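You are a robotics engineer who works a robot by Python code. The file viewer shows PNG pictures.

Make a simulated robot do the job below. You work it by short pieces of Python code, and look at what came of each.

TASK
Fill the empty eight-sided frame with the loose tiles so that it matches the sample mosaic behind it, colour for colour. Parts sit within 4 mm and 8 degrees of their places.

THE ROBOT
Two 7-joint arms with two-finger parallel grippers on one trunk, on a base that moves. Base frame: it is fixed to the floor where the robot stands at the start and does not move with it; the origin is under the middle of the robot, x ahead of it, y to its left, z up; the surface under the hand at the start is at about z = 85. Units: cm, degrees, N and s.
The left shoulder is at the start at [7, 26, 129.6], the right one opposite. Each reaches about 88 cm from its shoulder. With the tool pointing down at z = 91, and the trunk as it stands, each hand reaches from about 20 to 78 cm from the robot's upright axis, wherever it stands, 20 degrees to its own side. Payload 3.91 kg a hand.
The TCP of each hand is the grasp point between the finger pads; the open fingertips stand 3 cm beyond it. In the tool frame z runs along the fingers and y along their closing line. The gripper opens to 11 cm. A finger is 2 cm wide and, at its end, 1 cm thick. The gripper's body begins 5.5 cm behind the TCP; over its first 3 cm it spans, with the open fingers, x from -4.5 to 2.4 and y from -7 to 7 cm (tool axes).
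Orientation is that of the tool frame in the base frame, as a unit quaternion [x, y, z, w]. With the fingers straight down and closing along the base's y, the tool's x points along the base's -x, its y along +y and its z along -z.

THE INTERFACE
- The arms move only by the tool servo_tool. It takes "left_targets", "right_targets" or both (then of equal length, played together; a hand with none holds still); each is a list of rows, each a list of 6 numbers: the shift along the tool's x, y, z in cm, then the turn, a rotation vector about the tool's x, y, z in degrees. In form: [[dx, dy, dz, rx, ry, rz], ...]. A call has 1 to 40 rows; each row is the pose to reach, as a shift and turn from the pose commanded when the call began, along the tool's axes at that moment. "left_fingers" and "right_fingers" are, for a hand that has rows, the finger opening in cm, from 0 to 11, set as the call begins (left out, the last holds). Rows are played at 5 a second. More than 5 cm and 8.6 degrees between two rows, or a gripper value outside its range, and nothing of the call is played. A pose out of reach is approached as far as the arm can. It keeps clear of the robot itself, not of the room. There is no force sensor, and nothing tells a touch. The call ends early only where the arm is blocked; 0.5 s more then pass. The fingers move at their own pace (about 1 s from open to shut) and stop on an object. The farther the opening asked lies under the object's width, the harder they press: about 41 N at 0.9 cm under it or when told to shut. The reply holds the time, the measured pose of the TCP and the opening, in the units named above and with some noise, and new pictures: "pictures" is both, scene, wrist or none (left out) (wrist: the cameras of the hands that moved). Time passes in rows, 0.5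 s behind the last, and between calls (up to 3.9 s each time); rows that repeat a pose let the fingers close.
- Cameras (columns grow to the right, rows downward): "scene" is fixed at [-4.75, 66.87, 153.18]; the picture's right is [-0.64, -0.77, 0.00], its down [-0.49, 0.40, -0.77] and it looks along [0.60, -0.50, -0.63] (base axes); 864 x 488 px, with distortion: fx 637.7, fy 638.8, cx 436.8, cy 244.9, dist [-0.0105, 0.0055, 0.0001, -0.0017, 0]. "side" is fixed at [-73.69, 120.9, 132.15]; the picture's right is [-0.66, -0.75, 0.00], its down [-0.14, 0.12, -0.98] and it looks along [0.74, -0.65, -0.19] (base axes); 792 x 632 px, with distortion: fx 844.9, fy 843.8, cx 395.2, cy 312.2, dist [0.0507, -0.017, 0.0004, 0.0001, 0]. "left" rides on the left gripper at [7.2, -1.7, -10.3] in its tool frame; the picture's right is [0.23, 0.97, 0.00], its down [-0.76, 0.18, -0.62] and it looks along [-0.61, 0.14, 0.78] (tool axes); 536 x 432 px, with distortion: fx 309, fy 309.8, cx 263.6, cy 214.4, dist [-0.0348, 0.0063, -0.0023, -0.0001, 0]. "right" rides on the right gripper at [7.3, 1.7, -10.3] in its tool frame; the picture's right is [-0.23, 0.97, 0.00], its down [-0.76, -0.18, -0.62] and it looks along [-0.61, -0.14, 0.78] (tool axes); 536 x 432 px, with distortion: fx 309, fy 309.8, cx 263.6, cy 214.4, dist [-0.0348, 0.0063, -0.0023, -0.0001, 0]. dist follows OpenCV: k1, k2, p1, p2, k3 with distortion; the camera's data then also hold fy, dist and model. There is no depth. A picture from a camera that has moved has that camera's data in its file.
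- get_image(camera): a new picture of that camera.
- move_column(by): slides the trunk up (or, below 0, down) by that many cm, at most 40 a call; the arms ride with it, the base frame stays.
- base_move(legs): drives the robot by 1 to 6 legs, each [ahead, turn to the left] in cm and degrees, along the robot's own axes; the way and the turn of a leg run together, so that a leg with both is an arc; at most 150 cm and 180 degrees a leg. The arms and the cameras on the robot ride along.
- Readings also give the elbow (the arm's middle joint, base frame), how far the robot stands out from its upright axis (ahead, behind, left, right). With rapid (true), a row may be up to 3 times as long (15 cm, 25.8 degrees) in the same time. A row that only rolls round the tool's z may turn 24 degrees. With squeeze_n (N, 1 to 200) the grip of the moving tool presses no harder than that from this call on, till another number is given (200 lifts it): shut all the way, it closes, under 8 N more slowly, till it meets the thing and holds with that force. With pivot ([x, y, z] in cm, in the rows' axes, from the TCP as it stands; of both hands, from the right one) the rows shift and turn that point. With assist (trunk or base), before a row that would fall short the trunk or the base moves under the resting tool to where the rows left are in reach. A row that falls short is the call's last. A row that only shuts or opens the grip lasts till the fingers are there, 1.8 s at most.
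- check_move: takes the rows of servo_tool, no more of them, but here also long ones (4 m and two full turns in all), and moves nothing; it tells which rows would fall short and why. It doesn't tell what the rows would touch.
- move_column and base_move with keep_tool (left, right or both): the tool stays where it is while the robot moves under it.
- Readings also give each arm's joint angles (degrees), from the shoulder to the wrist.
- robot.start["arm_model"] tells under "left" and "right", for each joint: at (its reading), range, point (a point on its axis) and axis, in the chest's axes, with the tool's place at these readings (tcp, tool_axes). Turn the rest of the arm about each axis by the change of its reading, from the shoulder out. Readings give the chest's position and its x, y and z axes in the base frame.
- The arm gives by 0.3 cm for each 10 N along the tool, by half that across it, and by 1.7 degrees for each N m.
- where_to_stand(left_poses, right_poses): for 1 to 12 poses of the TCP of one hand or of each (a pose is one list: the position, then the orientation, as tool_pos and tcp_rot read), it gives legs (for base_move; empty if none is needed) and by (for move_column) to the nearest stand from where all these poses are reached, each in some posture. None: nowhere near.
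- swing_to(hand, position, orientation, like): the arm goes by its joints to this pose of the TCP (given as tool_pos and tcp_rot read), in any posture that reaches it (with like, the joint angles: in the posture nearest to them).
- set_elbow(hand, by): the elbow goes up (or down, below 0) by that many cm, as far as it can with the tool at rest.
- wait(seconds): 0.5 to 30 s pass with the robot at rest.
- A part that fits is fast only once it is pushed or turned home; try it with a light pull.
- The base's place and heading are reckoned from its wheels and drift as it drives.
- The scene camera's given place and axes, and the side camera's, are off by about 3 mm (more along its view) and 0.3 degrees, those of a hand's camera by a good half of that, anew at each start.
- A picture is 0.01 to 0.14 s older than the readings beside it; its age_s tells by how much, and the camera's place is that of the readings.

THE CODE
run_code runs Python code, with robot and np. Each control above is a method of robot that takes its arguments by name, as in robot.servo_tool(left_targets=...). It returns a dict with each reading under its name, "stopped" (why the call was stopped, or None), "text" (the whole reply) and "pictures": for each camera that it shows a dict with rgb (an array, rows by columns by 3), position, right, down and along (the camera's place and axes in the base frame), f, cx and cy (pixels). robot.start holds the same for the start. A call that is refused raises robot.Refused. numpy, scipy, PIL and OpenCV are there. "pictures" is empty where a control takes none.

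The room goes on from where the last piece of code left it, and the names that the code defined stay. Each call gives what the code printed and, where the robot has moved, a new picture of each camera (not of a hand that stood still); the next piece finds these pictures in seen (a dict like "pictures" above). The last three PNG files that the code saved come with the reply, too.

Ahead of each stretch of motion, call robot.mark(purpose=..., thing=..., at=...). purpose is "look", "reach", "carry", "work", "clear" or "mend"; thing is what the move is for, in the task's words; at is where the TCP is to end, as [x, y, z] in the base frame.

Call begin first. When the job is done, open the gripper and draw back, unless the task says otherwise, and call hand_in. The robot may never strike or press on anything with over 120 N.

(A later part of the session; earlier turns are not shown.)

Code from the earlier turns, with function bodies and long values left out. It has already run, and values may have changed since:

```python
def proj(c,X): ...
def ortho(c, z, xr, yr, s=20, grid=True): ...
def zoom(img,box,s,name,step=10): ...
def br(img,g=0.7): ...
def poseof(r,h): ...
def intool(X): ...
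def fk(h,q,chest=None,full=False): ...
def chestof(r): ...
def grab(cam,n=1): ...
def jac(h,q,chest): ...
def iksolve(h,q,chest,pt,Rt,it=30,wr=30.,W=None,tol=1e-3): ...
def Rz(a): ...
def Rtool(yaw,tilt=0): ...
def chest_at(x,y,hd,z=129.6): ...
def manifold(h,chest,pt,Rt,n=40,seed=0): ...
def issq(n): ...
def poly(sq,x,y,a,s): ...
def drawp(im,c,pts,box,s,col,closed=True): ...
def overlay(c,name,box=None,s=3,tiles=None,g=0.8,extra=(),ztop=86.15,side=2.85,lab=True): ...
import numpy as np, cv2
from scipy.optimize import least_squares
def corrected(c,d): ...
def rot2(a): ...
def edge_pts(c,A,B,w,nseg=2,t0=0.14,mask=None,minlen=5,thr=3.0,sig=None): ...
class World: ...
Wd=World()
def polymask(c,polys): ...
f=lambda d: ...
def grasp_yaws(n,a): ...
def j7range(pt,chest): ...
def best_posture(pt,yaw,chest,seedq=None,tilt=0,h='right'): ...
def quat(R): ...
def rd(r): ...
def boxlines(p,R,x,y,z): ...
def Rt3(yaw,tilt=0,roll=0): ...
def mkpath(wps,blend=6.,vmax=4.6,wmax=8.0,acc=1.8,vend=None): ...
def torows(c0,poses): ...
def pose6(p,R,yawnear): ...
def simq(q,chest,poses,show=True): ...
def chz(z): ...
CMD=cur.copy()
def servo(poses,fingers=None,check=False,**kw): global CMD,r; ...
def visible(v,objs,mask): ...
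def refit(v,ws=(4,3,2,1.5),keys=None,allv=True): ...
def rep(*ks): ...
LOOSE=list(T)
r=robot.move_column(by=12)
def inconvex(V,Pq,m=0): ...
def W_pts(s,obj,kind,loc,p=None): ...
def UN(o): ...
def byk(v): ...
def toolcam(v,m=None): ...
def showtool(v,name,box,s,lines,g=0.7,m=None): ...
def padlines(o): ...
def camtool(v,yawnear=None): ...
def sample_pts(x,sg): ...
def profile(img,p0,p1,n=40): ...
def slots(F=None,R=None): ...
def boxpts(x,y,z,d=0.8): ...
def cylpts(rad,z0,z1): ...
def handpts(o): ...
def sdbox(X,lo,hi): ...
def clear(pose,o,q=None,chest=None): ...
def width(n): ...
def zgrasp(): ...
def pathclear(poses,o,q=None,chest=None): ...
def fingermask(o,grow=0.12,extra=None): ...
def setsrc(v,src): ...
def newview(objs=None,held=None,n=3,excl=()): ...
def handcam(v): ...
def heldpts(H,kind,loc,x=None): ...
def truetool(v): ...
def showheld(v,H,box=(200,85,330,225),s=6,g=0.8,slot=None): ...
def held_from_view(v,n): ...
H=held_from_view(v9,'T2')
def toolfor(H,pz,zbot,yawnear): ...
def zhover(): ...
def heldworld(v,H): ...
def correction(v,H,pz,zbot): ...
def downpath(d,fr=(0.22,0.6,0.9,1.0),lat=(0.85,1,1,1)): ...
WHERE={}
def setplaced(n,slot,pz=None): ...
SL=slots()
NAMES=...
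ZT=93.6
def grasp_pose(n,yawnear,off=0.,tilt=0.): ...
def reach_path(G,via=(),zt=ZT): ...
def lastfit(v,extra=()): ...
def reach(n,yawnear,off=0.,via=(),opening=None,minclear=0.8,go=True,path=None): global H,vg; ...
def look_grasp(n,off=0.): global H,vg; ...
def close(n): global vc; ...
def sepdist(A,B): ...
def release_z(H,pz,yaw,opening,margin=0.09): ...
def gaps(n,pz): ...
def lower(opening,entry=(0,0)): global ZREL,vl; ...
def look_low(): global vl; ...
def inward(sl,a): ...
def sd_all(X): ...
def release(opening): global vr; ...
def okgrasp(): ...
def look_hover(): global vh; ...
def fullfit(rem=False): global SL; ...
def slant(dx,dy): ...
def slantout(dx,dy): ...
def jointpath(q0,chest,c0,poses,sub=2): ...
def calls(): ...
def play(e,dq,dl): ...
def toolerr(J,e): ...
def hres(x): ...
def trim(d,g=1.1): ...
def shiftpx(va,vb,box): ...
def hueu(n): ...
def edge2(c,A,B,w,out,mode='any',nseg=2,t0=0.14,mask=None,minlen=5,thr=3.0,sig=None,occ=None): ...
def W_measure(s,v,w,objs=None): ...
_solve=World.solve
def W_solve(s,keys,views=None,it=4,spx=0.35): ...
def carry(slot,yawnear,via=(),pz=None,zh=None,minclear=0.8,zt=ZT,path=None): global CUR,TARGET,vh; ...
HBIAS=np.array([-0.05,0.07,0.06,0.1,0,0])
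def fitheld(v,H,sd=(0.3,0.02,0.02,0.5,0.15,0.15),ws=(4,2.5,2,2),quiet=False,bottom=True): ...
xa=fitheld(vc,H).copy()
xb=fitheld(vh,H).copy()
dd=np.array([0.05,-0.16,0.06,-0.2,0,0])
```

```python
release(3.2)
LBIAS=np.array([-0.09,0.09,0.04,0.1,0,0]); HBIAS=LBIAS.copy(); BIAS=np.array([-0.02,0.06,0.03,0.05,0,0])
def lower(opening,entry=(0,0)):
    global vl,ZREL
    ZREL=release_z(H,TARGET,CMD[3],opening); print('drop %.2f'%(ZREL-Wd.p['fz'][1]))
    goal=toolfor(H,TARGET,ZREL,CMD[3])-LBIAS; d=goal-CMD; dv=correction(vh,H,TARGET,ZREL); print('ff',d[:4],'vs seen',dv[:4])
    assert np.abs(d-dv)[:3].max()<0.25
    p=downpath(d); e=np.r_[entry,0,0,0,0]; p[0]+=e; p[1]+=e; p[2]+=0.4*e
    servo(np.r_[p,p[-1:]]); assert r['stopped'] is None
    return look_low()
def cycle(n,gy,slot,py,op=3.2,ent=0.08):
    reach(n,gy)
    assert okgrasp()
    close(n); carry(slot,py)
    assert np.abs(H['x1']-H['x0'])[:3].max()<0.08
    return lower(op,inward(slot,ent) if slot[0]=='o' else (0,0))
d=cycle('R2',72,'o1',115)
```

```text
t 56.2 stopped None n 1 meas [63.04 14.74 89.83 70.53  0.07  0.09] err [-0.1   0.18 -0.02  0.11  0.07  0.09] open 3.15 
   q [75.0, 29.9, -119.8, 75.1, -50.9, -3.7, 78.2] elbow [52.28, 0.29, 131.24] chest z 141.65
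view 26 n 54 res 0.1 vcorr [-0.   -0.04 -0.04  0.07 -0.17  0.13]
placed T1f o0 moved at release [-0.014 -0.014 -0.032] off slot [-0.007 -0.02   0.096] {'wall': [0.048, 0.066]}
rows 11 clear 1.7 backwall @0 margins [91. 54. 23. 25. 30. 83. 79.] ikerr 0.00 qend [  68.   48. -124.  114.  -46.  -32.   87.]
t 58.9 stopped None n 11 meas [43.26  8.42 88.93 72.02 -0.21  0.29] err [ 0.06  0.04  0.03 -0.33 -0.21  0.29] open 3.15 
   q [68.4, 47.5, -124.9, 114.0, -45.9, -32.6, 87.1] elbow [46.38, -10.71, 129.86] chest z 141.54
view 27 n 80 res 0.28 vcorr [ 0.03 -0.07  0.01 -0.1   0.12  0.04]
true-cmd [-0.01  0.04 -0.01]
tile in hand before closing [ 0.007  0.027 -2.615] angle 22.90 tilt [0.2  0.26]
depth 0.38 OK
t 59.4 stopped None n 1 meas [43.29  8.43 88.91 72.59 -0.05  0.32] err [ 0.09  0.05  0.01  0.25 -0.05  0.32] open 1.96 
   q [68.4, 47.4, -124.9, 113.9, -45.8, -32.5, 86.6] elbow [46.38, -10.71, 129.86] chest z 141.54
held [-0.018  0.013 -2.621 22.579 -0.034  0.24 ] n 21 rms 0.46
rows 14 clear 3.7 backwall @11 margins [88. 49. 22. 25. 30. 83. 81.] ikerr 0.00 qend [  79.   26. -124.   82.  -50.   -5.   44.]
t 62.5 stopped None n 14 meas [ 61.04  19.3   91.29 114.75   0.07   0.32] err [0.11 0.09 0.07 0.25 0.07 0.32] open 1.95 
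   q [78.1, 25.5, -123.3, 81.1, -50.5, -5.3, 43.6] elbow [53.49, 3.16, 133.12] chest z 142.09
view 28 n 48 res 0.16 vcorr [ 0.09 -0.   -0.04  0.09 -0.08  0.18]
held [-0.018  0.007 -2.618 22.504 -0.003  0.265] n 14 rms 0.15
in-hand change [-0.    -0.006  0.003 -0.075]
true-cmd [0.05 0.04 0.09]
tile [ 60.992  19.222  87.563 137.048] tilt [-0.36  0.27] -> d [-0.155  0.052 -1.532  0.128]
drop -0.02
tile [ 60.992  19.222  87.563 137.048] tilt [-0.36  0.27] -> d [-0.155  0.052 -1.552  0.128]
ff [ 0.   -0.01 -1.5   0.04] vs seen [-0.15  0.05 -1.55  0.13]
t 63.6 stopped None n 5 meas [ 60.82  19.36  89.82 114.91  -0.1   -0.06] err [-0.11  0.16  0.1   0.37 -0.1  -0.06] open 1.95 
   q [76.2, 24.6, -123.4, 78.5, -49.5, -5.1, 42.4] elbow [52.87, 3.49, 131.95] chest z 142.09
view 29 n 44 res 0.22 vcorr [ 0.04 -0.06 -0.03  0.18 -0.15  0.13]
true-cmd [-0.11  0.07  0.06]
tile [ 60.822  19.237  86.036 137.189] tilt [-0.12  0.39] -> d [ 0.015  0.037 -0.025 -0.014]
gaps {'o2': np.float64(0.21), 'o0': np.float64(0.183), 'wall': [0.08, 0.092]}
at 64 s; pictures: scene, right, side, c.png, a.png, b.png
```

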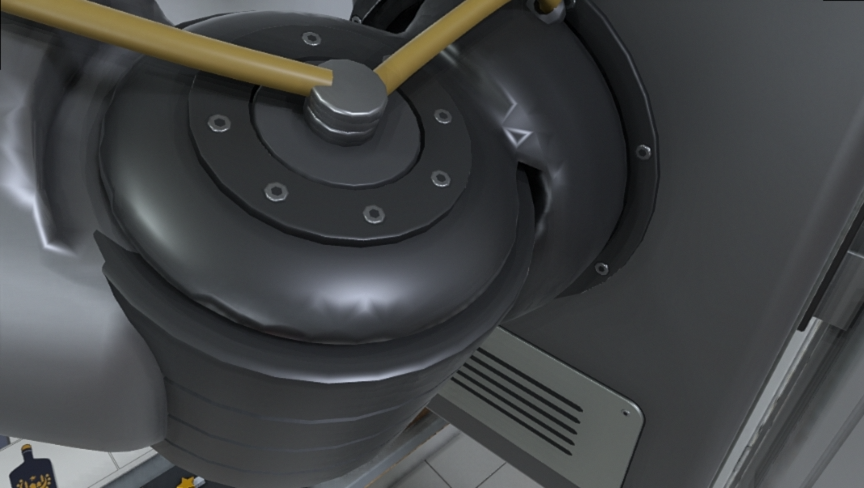

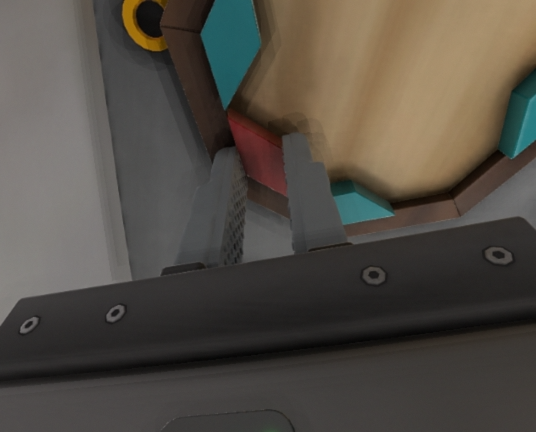

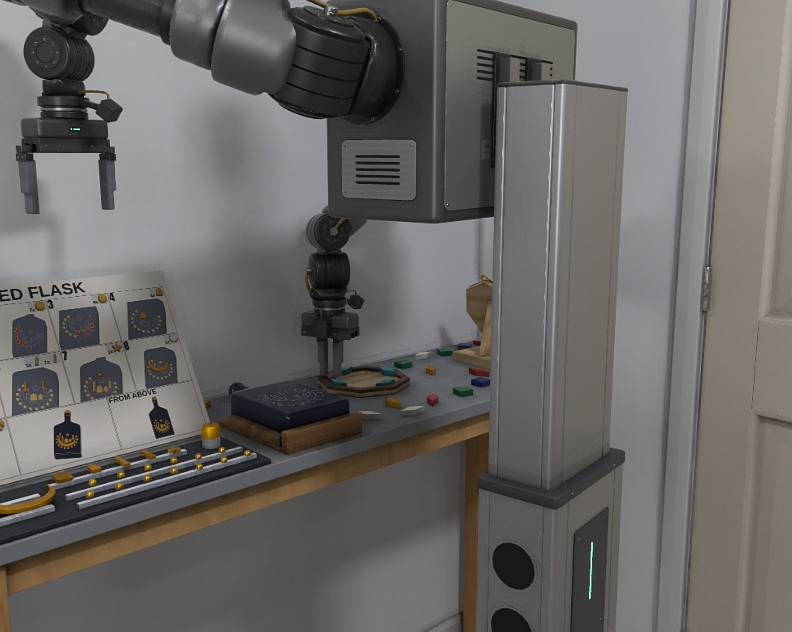

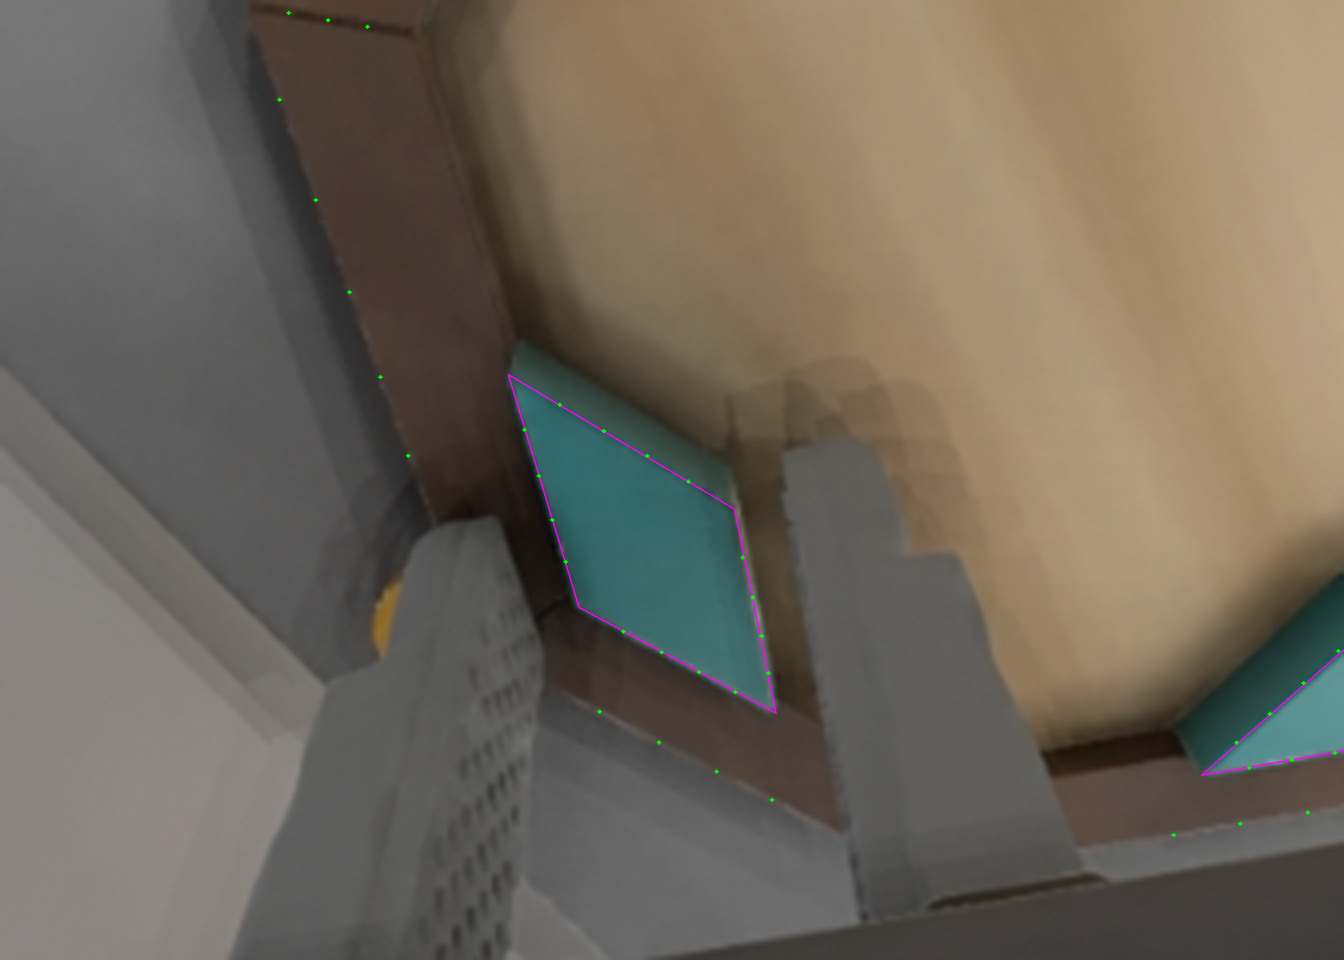

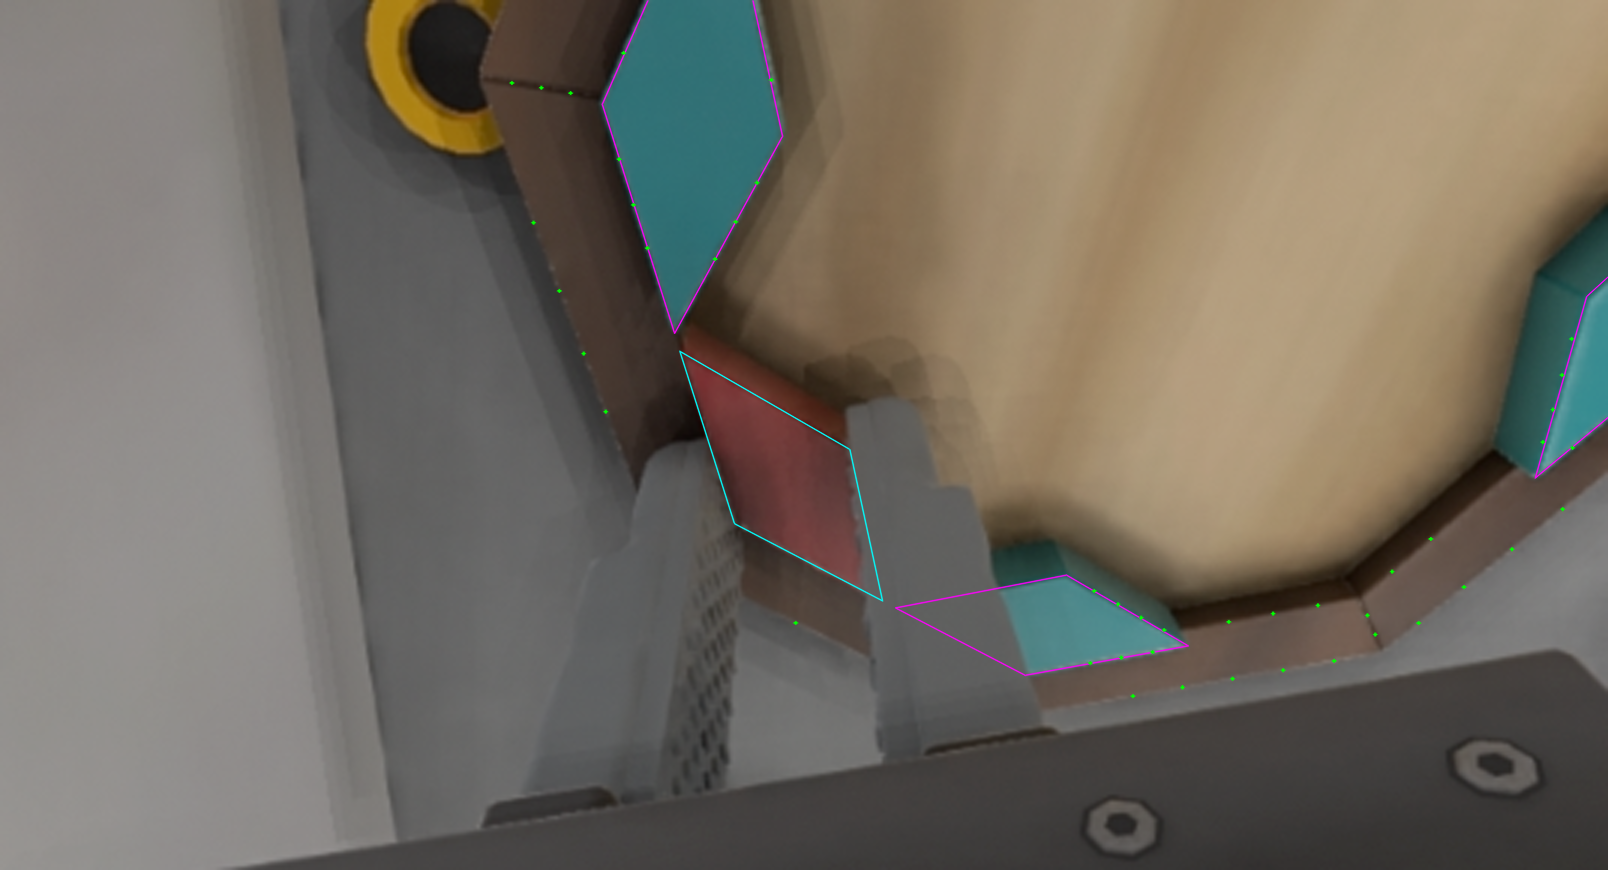

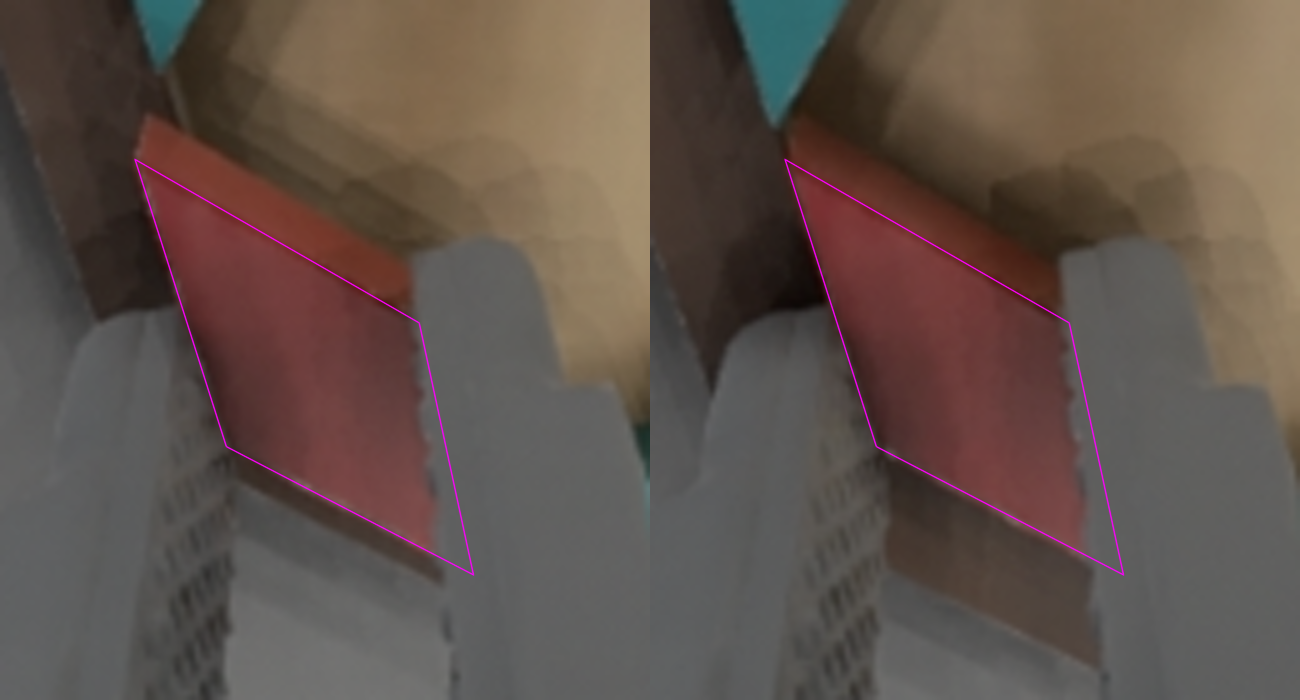

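```python
release(3.2)
d=cycle('R1',114,'o5',115)
```

```text
t 64.5 stopped None n 1 meas [ 60.99  19.31  89.68 114.91   0.     0.  ] err [ 0.06  0.11 -0.04  0.37  0.    0.  ] open 3.16 
   q [76.2, 24.6, -123.5, 78.4, -49.4, -5.1, 42.2] elbow [53.51, 3.67, 131.55] chest z 142.08
view 30 n 51 res 0.23 vcorr [ 0.08  0.   -0.03 -0.   -0.08  0.23]
placed R2f o1 moved at release [-0.008  0.007 -0.135] off slot [-0.023 -0.031 -0.121] {'o2': np.float64(0.198), 'o0': np.float64(0.195), 'wall': [0.083, 0.085]}
rows 12 clear 3.7 backwall @0 margins [ 90.  48.  18.  18.  30.  74. 106.] ikerr 0.00 qend [  66.   39. -129.  119.  -47.  -41.   58.]
t 67.3 stopped None n 12 meas [ 37.72  12.46  88.97 113.67   0.16  -0.03] err [-0.02  0.05  0.07 -0.27  0.16 -0.03] open 3.16 
   q [63.9, 40.9, -123.9, 120.3, -51.2, -41.5, 58.1] elbow [47.3, -7.26, 126.91] chest z 141.72
view 31 n 45 res 0.39 vcorr [-0.07 -0.12  0.05 -0.02  0.01  0.02]
true-cmd [ 0.06 -0.   -0.04]
tile in hand before closing [ 0.097  0.053 -2.585] angle 22.85 tilt [ 0.02 -0.1 ]
depth 0.42 OK
t 67.8 stopped None n 1 meas [ 37.74  12.46  88.96 113.67   0.16  -0.03] err [-0.    0.05  0.06 -0.27  0.16 -0.03] open 1.98 
   q [63.9, 40.9, -123.9, 120.2, -51.2, -41.4, 58.1] elbow [47.3, -7.26, 126.91] chest z 141.72
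held [ 0.086  0.006 -2.589 22.458 -0.043 -0.145] n 20 rms 0.64
rows 12 clear 11.7 arm_backwall @9 margins [ 93.  64.  23.  18.  27.  74. 108.] ikerr 0.00 qend [  74.   45. -120.  103.  -51.  -20.   41.]
t 70.7 stopped None n 12 meas [ 51.8    9.3   91.19 114.75   0.03   0.16] err [0.   0.09 0.   0.13 0.03 0.16] open 1.97 
   q [74.5, 44.9, -121.1, 103.4, -50.5, -19.8, 41.0] elbow [48.73, -9.07, 132.54] chest z 141.7
view 32 n 80 res 0.19 vcorr [ 0.07 -0.01 -0.07  0.03  0.03  0.08]
held [ 0.107  0.015 -2.592 22.44  -0.007 -0.103] n 13 rms 0.41
in-hand change [ 0.022  0.009 -0.003 -0.017]
true-cmd [-0.06  0.01  0.04]
tile [ 51.693   9.315  87.512 137.193] tilt [-0.09 -0.16] -> d [-0.027  0.064 -1.48  -0.017]
drop -0.02
tile [ 51.693   9.315  87.512 137.193] tilt [-0.09 -0.16] -> d [-0.027  0.064 -1.497 -0.017]
ff [ 0.01 -0.01 -1.49  0.01] vs seen [-0.03  0.06 -1.5  -0.02]
t 71.7 stopped None n 5 meas [ 51.84   9.3   89.76 114.75  -0.03   0.25] err [ 0.03  0.09  0.07  0.12 -0.03  0.25] open 1.97 
   q [72.7, 44.1, -121.1, 101.1, -48.9, -19.8, 39.5] elbow [48.62, -8.76, 131.47] chest z 141.71
view 33 n 64 res 0.18 vcorr [ 0.05  0.01 -0.07  0.04  0.03  0.07]
true-cmd [-0.01  0.04  0.13]
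tile [ 51.755   9.336  86.106 137.186] tilt [-0.13 -0.16] -> d [-0.089  0.043 -0.091 -0.01 ]
gaps {'o4': np.float64(0.259), 'o6': np.float64(0.085), 'wall': [0.043, 0.114]}
at 72 s; pictures: scene, right, side, c.png, a.png, b.png
```

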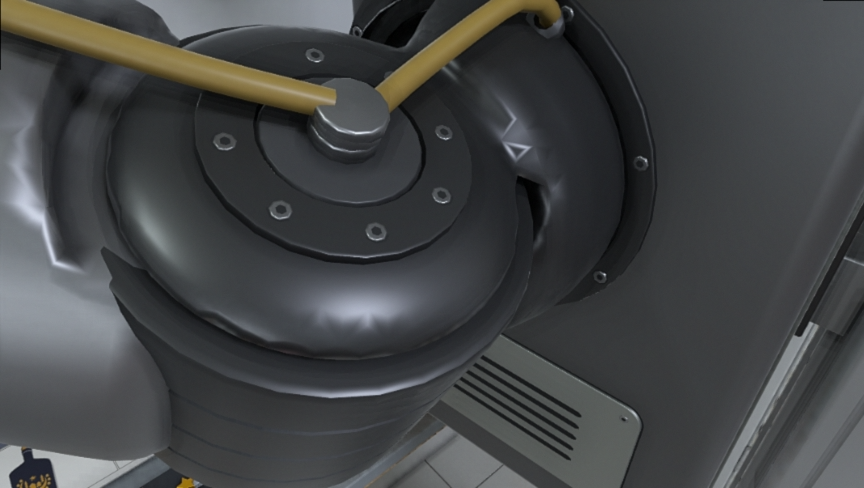

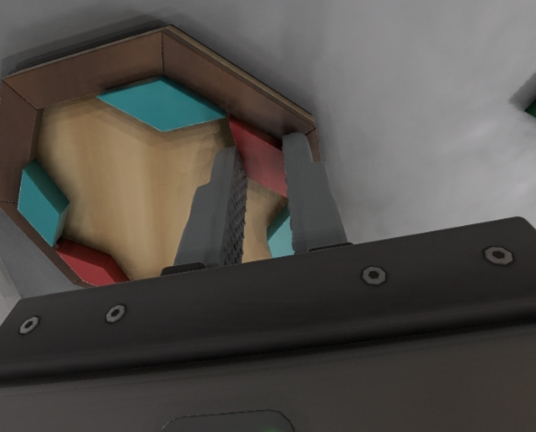

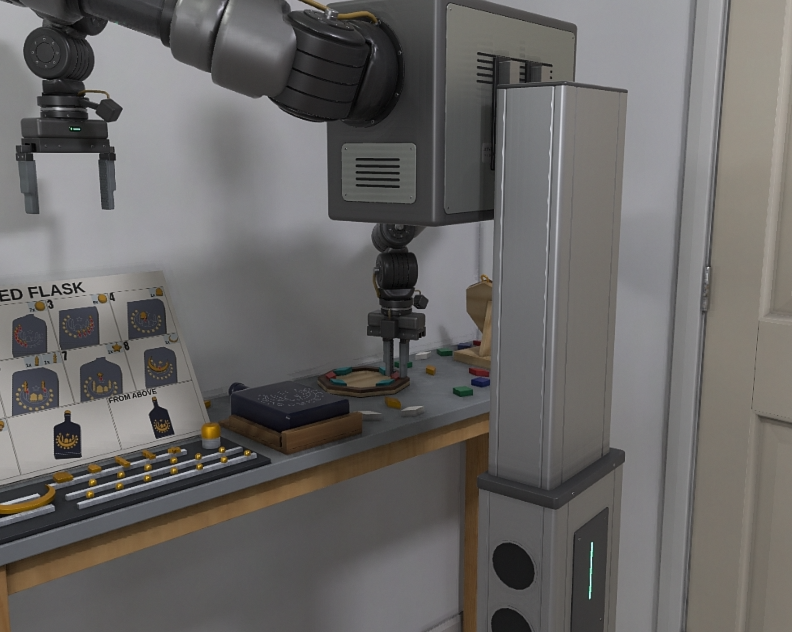

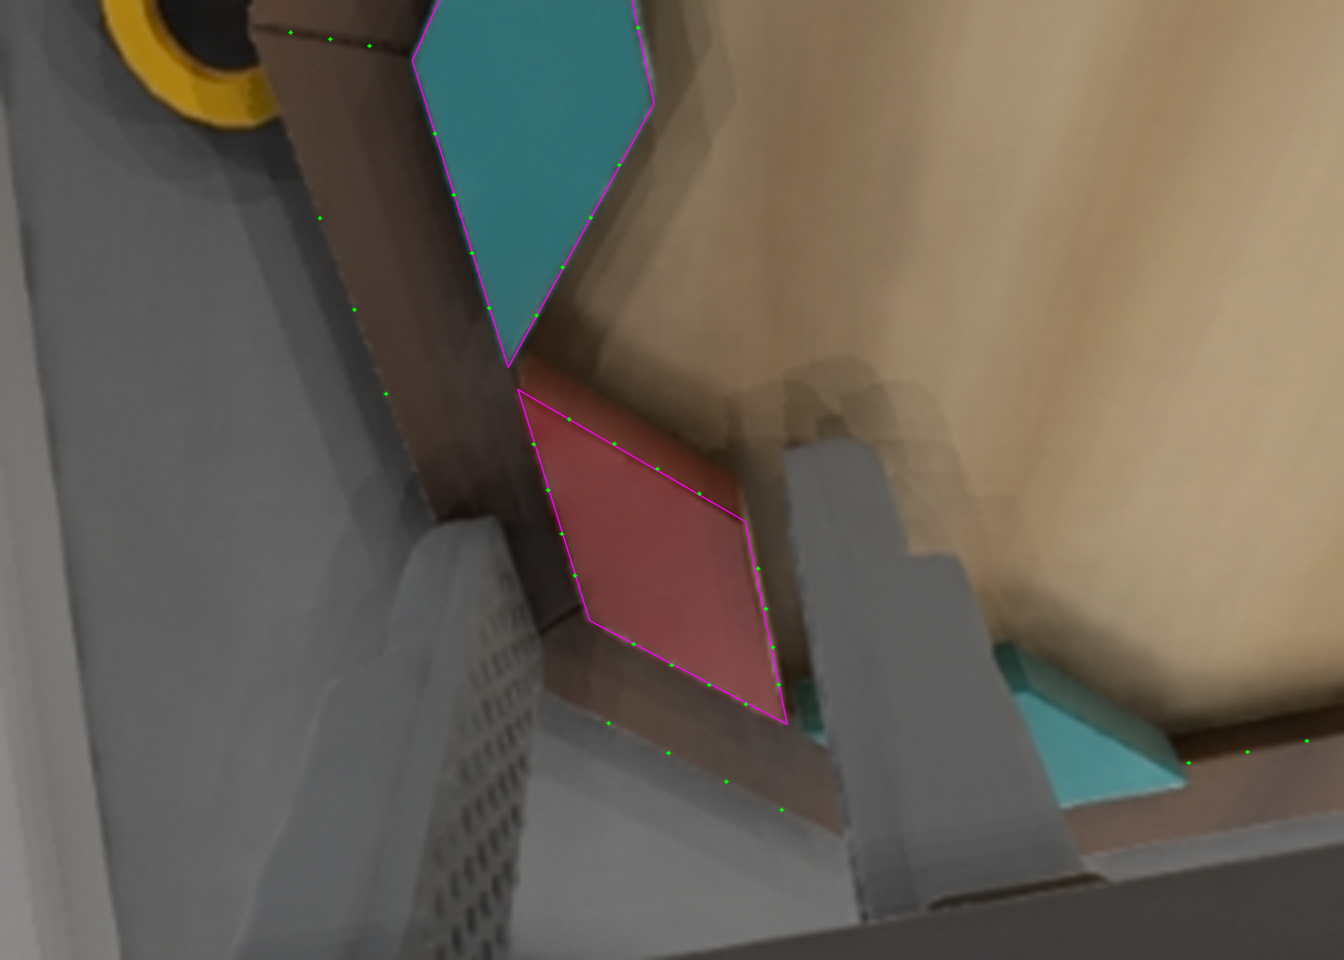

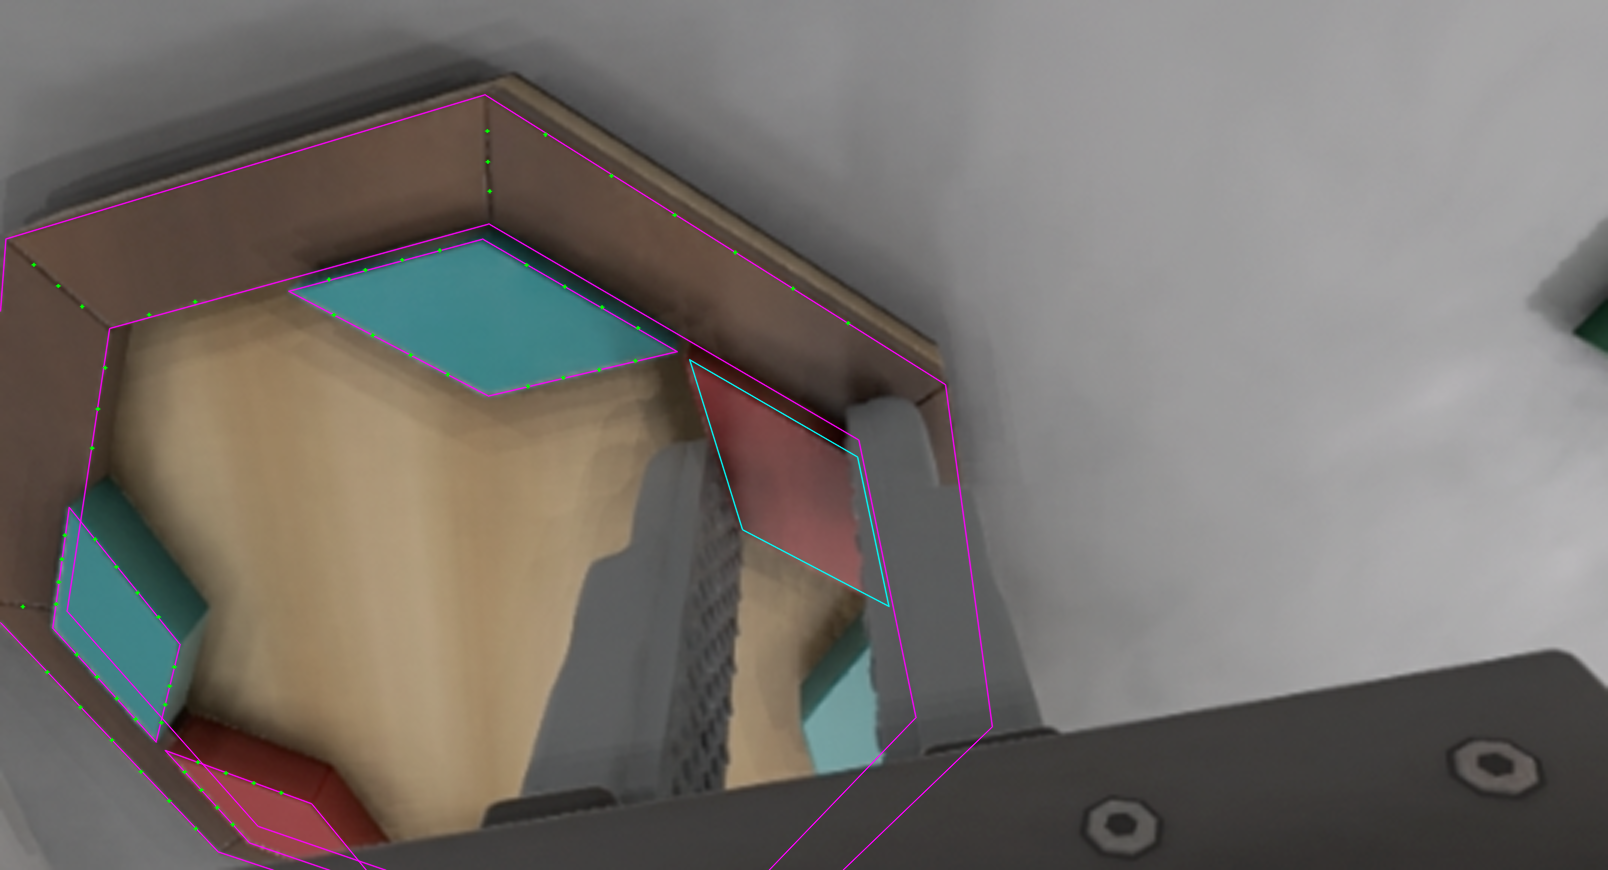

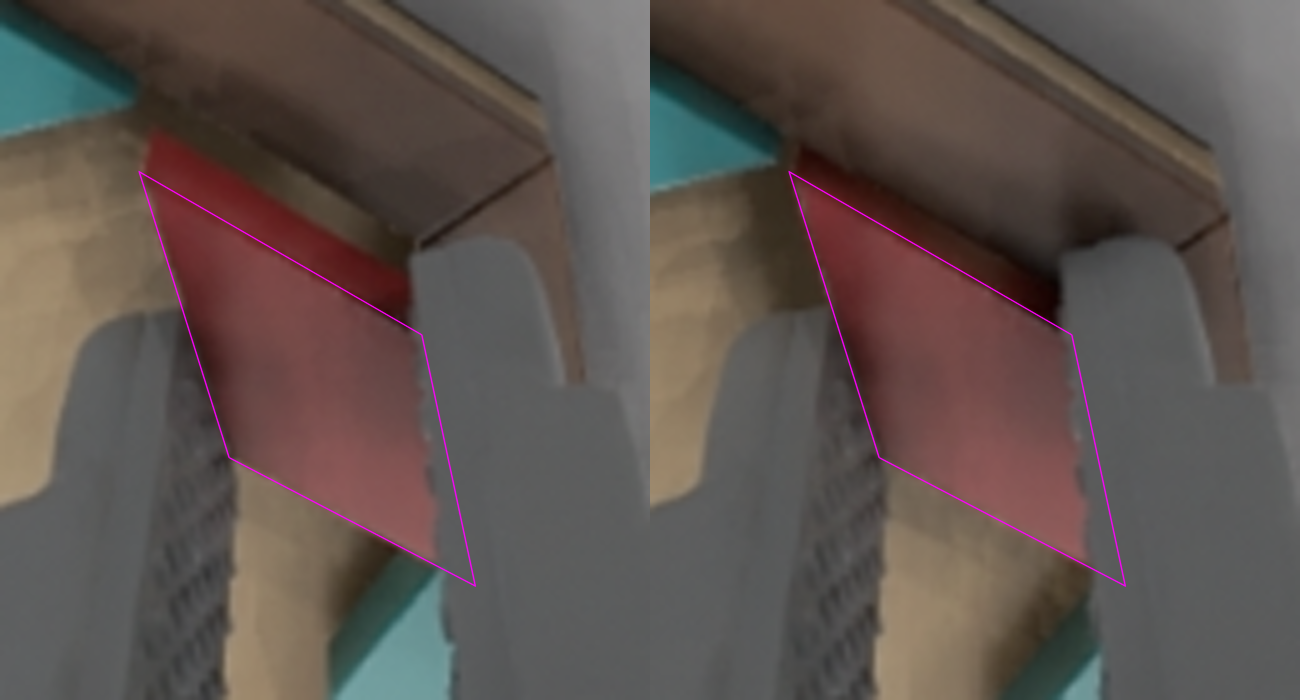

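```python
def trim(d,dz=0.03):
    dd=np.r_[d[0],d[1],dz,d[3],0,0]
    servo([CMD+dd*[.6,.6,1,.6,0,0],CMD+dd,CMD+dd]); return look_low()
d=trim(d,0.0)
if np.hypot(d[0],d[1])<0.06: release(3.2); fullfit()
```

```text
t 72.4 stopped None n 3 meas [ 51.83   9.24  89.74 114.75  -0.03   0.25] err [ 0.11 -0.01  0.05  0.13 -0.03  0.25] open 1.97 
   q [72.7, 44.2, -121.1, 101.4, -49.0, -20.1, 39.6] elbow [48.42, -8.71, 131.49] chest z 141.7
view 34 n 64 res 0.18 vcorr [ 0.13  0.07 -0.06 -0.01  0.07  0.1 ]
true-cmd [-0.03 -0.02  0.14]
tile [ 51.642   9.322  86.118 137.186] tilt [-0.07 -0.19] -> d [ 0.025  0.057 -0.103 -0.01 ]
gaps {'o4': np.float64(0.302), 'o6': np.float64(0.18), 'wall': [-0.01, 0.005]}
at 72 s; pictures: scene, side, a.png, b.png
```

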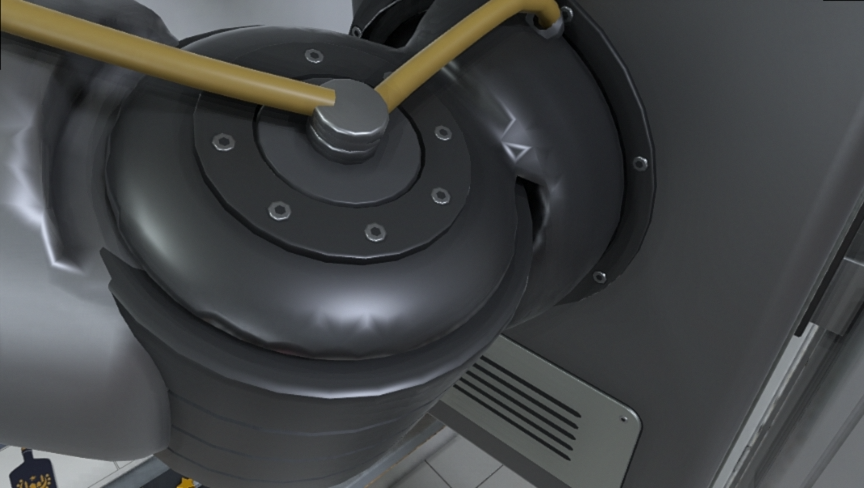

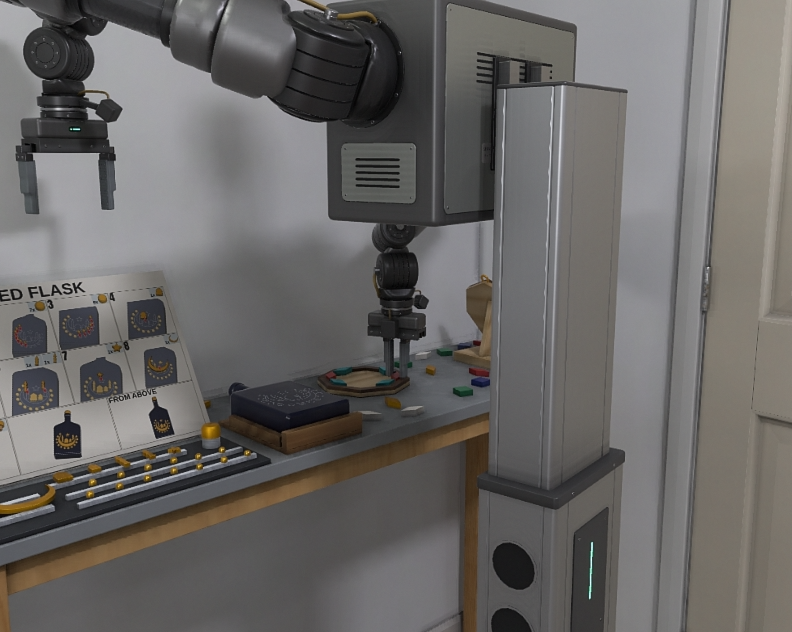

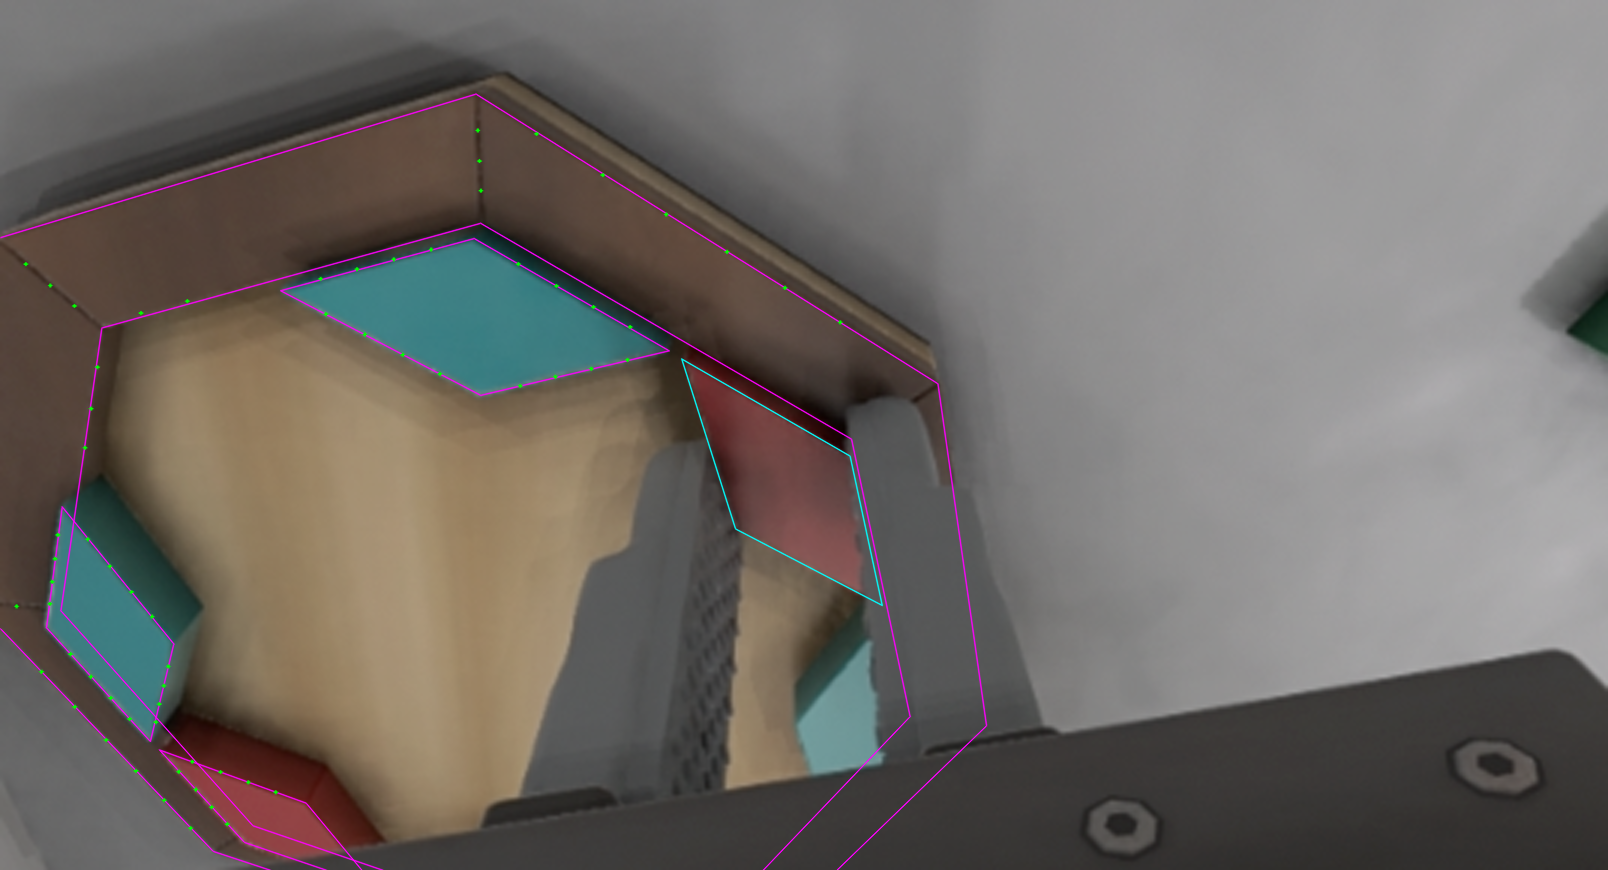

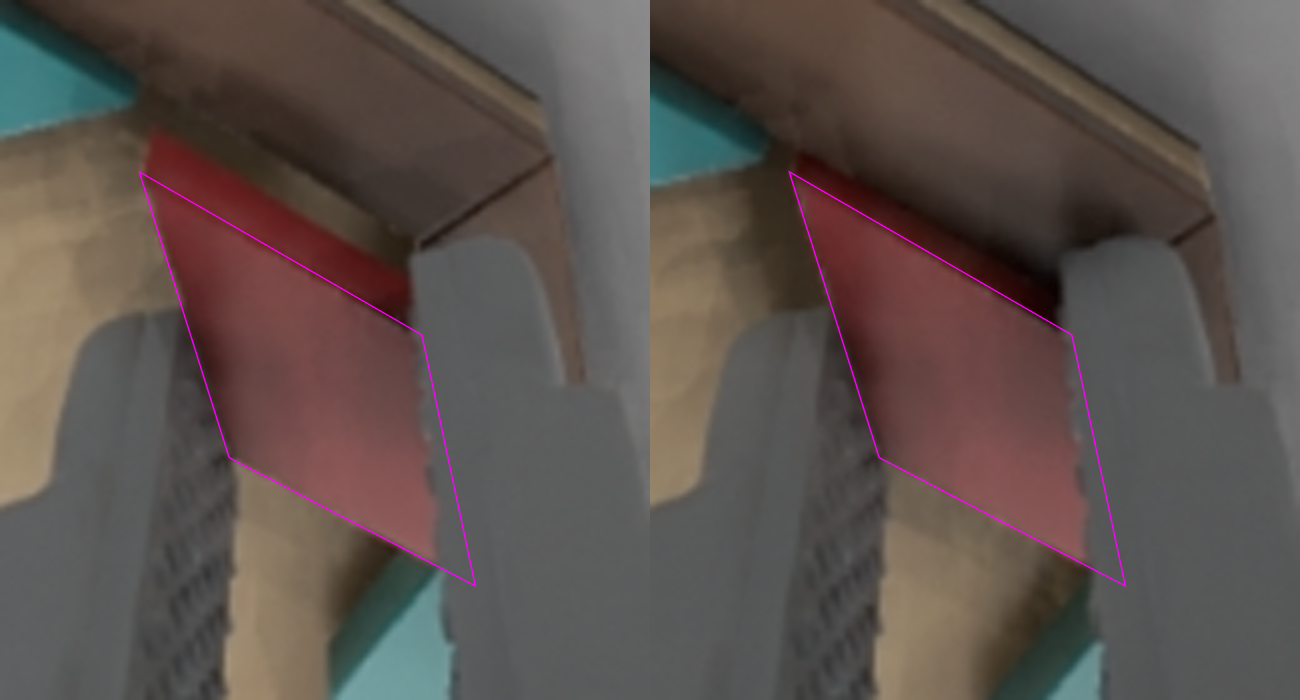

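```python
release(3.2); fullfit()
reach('R3',32,path=slant(0,1.5))
assert okgrasp()
close('R3')
def slantout(dx,dy):
    def f(hv): return mkpath([CMD,CMD+[0,0,1.6,0,0,0],np.r_[CMD[0]+dx,CMD[1]+dy,ZT,CMD[3:]],np.r_[hv[:2],ZT+0.5,hv[3:]],hv],blend=[0.8,2,1.2],acc=1.7,vend=0.4)
    return f
carry('o3',70,path=slantout(0,3))
assert np.abs(H['x1']-H['x0'])[:3].max()<0.08
d=lower(3.2,inward('o3',0.06))
```

```text
t 73.0 stopped None n 1 meas [ 51.84   9.22  89.71 114.75   0.03   0.16] err [ 0.12 -0.03  0.02  0.13  0.03  0.16] open 3.16 
   q [72.7, 44.2, -121.1, 101.3, -48.9, -20.0, 39.6] elbow [48.76, -8.66, 131.61] chest z 141.7
view 35 n 87 res 0.23 vcorr [ 0.13  0.07 -0.06 -0.08  0.04  0.11]
placed R1f o5 moved at release [-0.012  0.043 -0.154] off slot [-0.037 -0.014 -0.144] {'o4': np.float64(0.26), 'o6': np.float64(0.18), 'wall': [0.011, 0.02]}
F [56.239 14.361  2.28 ] [0.018 0.018 0.054]
fr [7.901 9.448] [0.007 0.008]
fz [86.665 86.03 ] [0.106 0.106]
zt [85.163] [0.106]
h [1.126] [0.004]
s [2.878 2.884] [0.005 0.003]
m_right [ 0.033  0.207  0.449 -0.113 -0.017  0.162] [0.018 0.068 0.083 0.032 0.04  0.046]
   o4 T2f [ 0.042  0.063 -0.002] {'o5': np.float64(0.259), 'wall': [0.067, 0.114]}
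   o6 T4f [-0.027 -0.015 -0.084] {'o5': np.float64(0.178), 'wall': [0.025, 0.043]}
   o2 T3f [ 0.001 -0.004  0.088] {'o1': np.float64(0.186), 'wall': [0.049, 0.052]}
   o0 T1f [ 0.013 -0.022  0.036] {'o1': np.float64(0.187), 'wall': [0.028, 0.047]}
   o1 R2f [-0.006 -0.024 -0.14 ] {'o2': np.float64(0.186), 'o0': np.float64(0.187), 'wall': [0.063, 0.067]}
   o5 R1f [-0.027 -0.015 -0.165] {'o4': np.float64(0.259), 'o6': np.float64(0.178), 'wall': [0.017, 0.019]}
rows 17 clear 1.5 sample @14 margins [94. 68. 26. 34. 31. 94. 74.] ikerr 0.00 qend [  64.   70. -119.  101.  -38.  -17.   95.]
t 76.7 stopped None n 17 meas [46.12 -9.13 88.89 31.21 -0.11  0.03] err [ 0.13  0.02 -0.03  0.06 -0.11  0.03] open 3.16 
   q [64.1, 70.0, -118.1, 100.6, -38.8, -17.0, 95.0] elbow [37.21, -21.34, 133.7] chest z 141.73
view 36 n 37 res 0.72 vcorr [ 0.07  0.   -0.03 -0.    0.05  0.18]
true-cmd [ 0.08  0.1  -0.  ]
tile in hand before closing [-0.11   0.014 -2.625] angle -22.42 tilt [-0.11  0.13]
depth 0.37 OK
t 77.5 stopped None n 1 meas [46.14 -8.97 89.17 31.21 -0.11  0.03] err [ 0.15  0.18  0.25  0.06 -0.11  0.03] open 1.96 
   q [64.3, 70.1, -118.1, 100.8, -38.9, -17.0, 95.0] elbow [36.72, -21.33, 133.56] chest z 141.73
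held [ -0.157   0.04   -2.627 -22.228  -0.039   0.15 ] n 21 rms 0.90
rows 15 clear 1.7 sample @0 margins [95. 55. 29. 31. 23. 91. 67.] ikerr 0.00 qend [  72.   32. -115.  101.  -58.  -22.   98.]
t 80.9 stopped None n 15 meas [51.51 19.12 91.17 69.64 -0.19  0.13] err [ 0.04  0.14 -0.05  0.23 -0.19  0.13] open 1.96 
   q [71.6, 32.0, -114.9, 100.8, -58.1, -21.7, 97.9] elbow [51.19, -1.29, 129.96] chest z 141.82
view 37 n 69 res 0.18 vcorr [ 0.07 -0.04 -0.09  0.03 -0.14  0.14]
held [ -0.161   0.047  -2.628 -22.165  -0.007   0.111] n 23 rms 0.62
in-hand change [-0.003  0.007 -0.001  0.062]
true-cmd [-0.04  0.09 -0.01]
tile [51.348 18.948 87.456 47.238] tilt [-0.18  0.11] -> d [-0.064 -0.012 -1.426  0.042]
drop -0.02
tile [51.348 18.948 87.456 47.238] tilt [-0.18  0.11] -> d [-0.064 -0.012 -1.446  0.042]
ff [-0.   -0.02 -1.5  -0.03] vs seen [-0.06 -0.01 -1.45  0.04]
t 82.0 stopped None n 5 meas [51.5  19.04 89.84 69.48 -0.12  0.22] err [ 0.04  0.08  0.12  0.1  -0.12  0.22] open 1.96 
   q [70.0, 31.5, -115.1, 98.7, -56.6, -22.2, 96.1] elbow [51.16, -0.91, 129.34] chest z 141.83
view 38 n 64 res 0.24 vcorr [ 0.1  -0.05 -0.04 -0.02 -0.1   0.08]
true-cmd [-0.07  0.07  0.12]
tile [51.323 18.915 86.092 47.159] tilt [-0.28  0.11] -> d [-0.039  0.021 -0.082  0.121]
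gaps {'o4': np.float64(0.129), 'o2': np.float64(0.171), 'wall': [0.084, 0.089]}
at 82 s; pictures: scene, right, side, c.png, a.png, b.png
```

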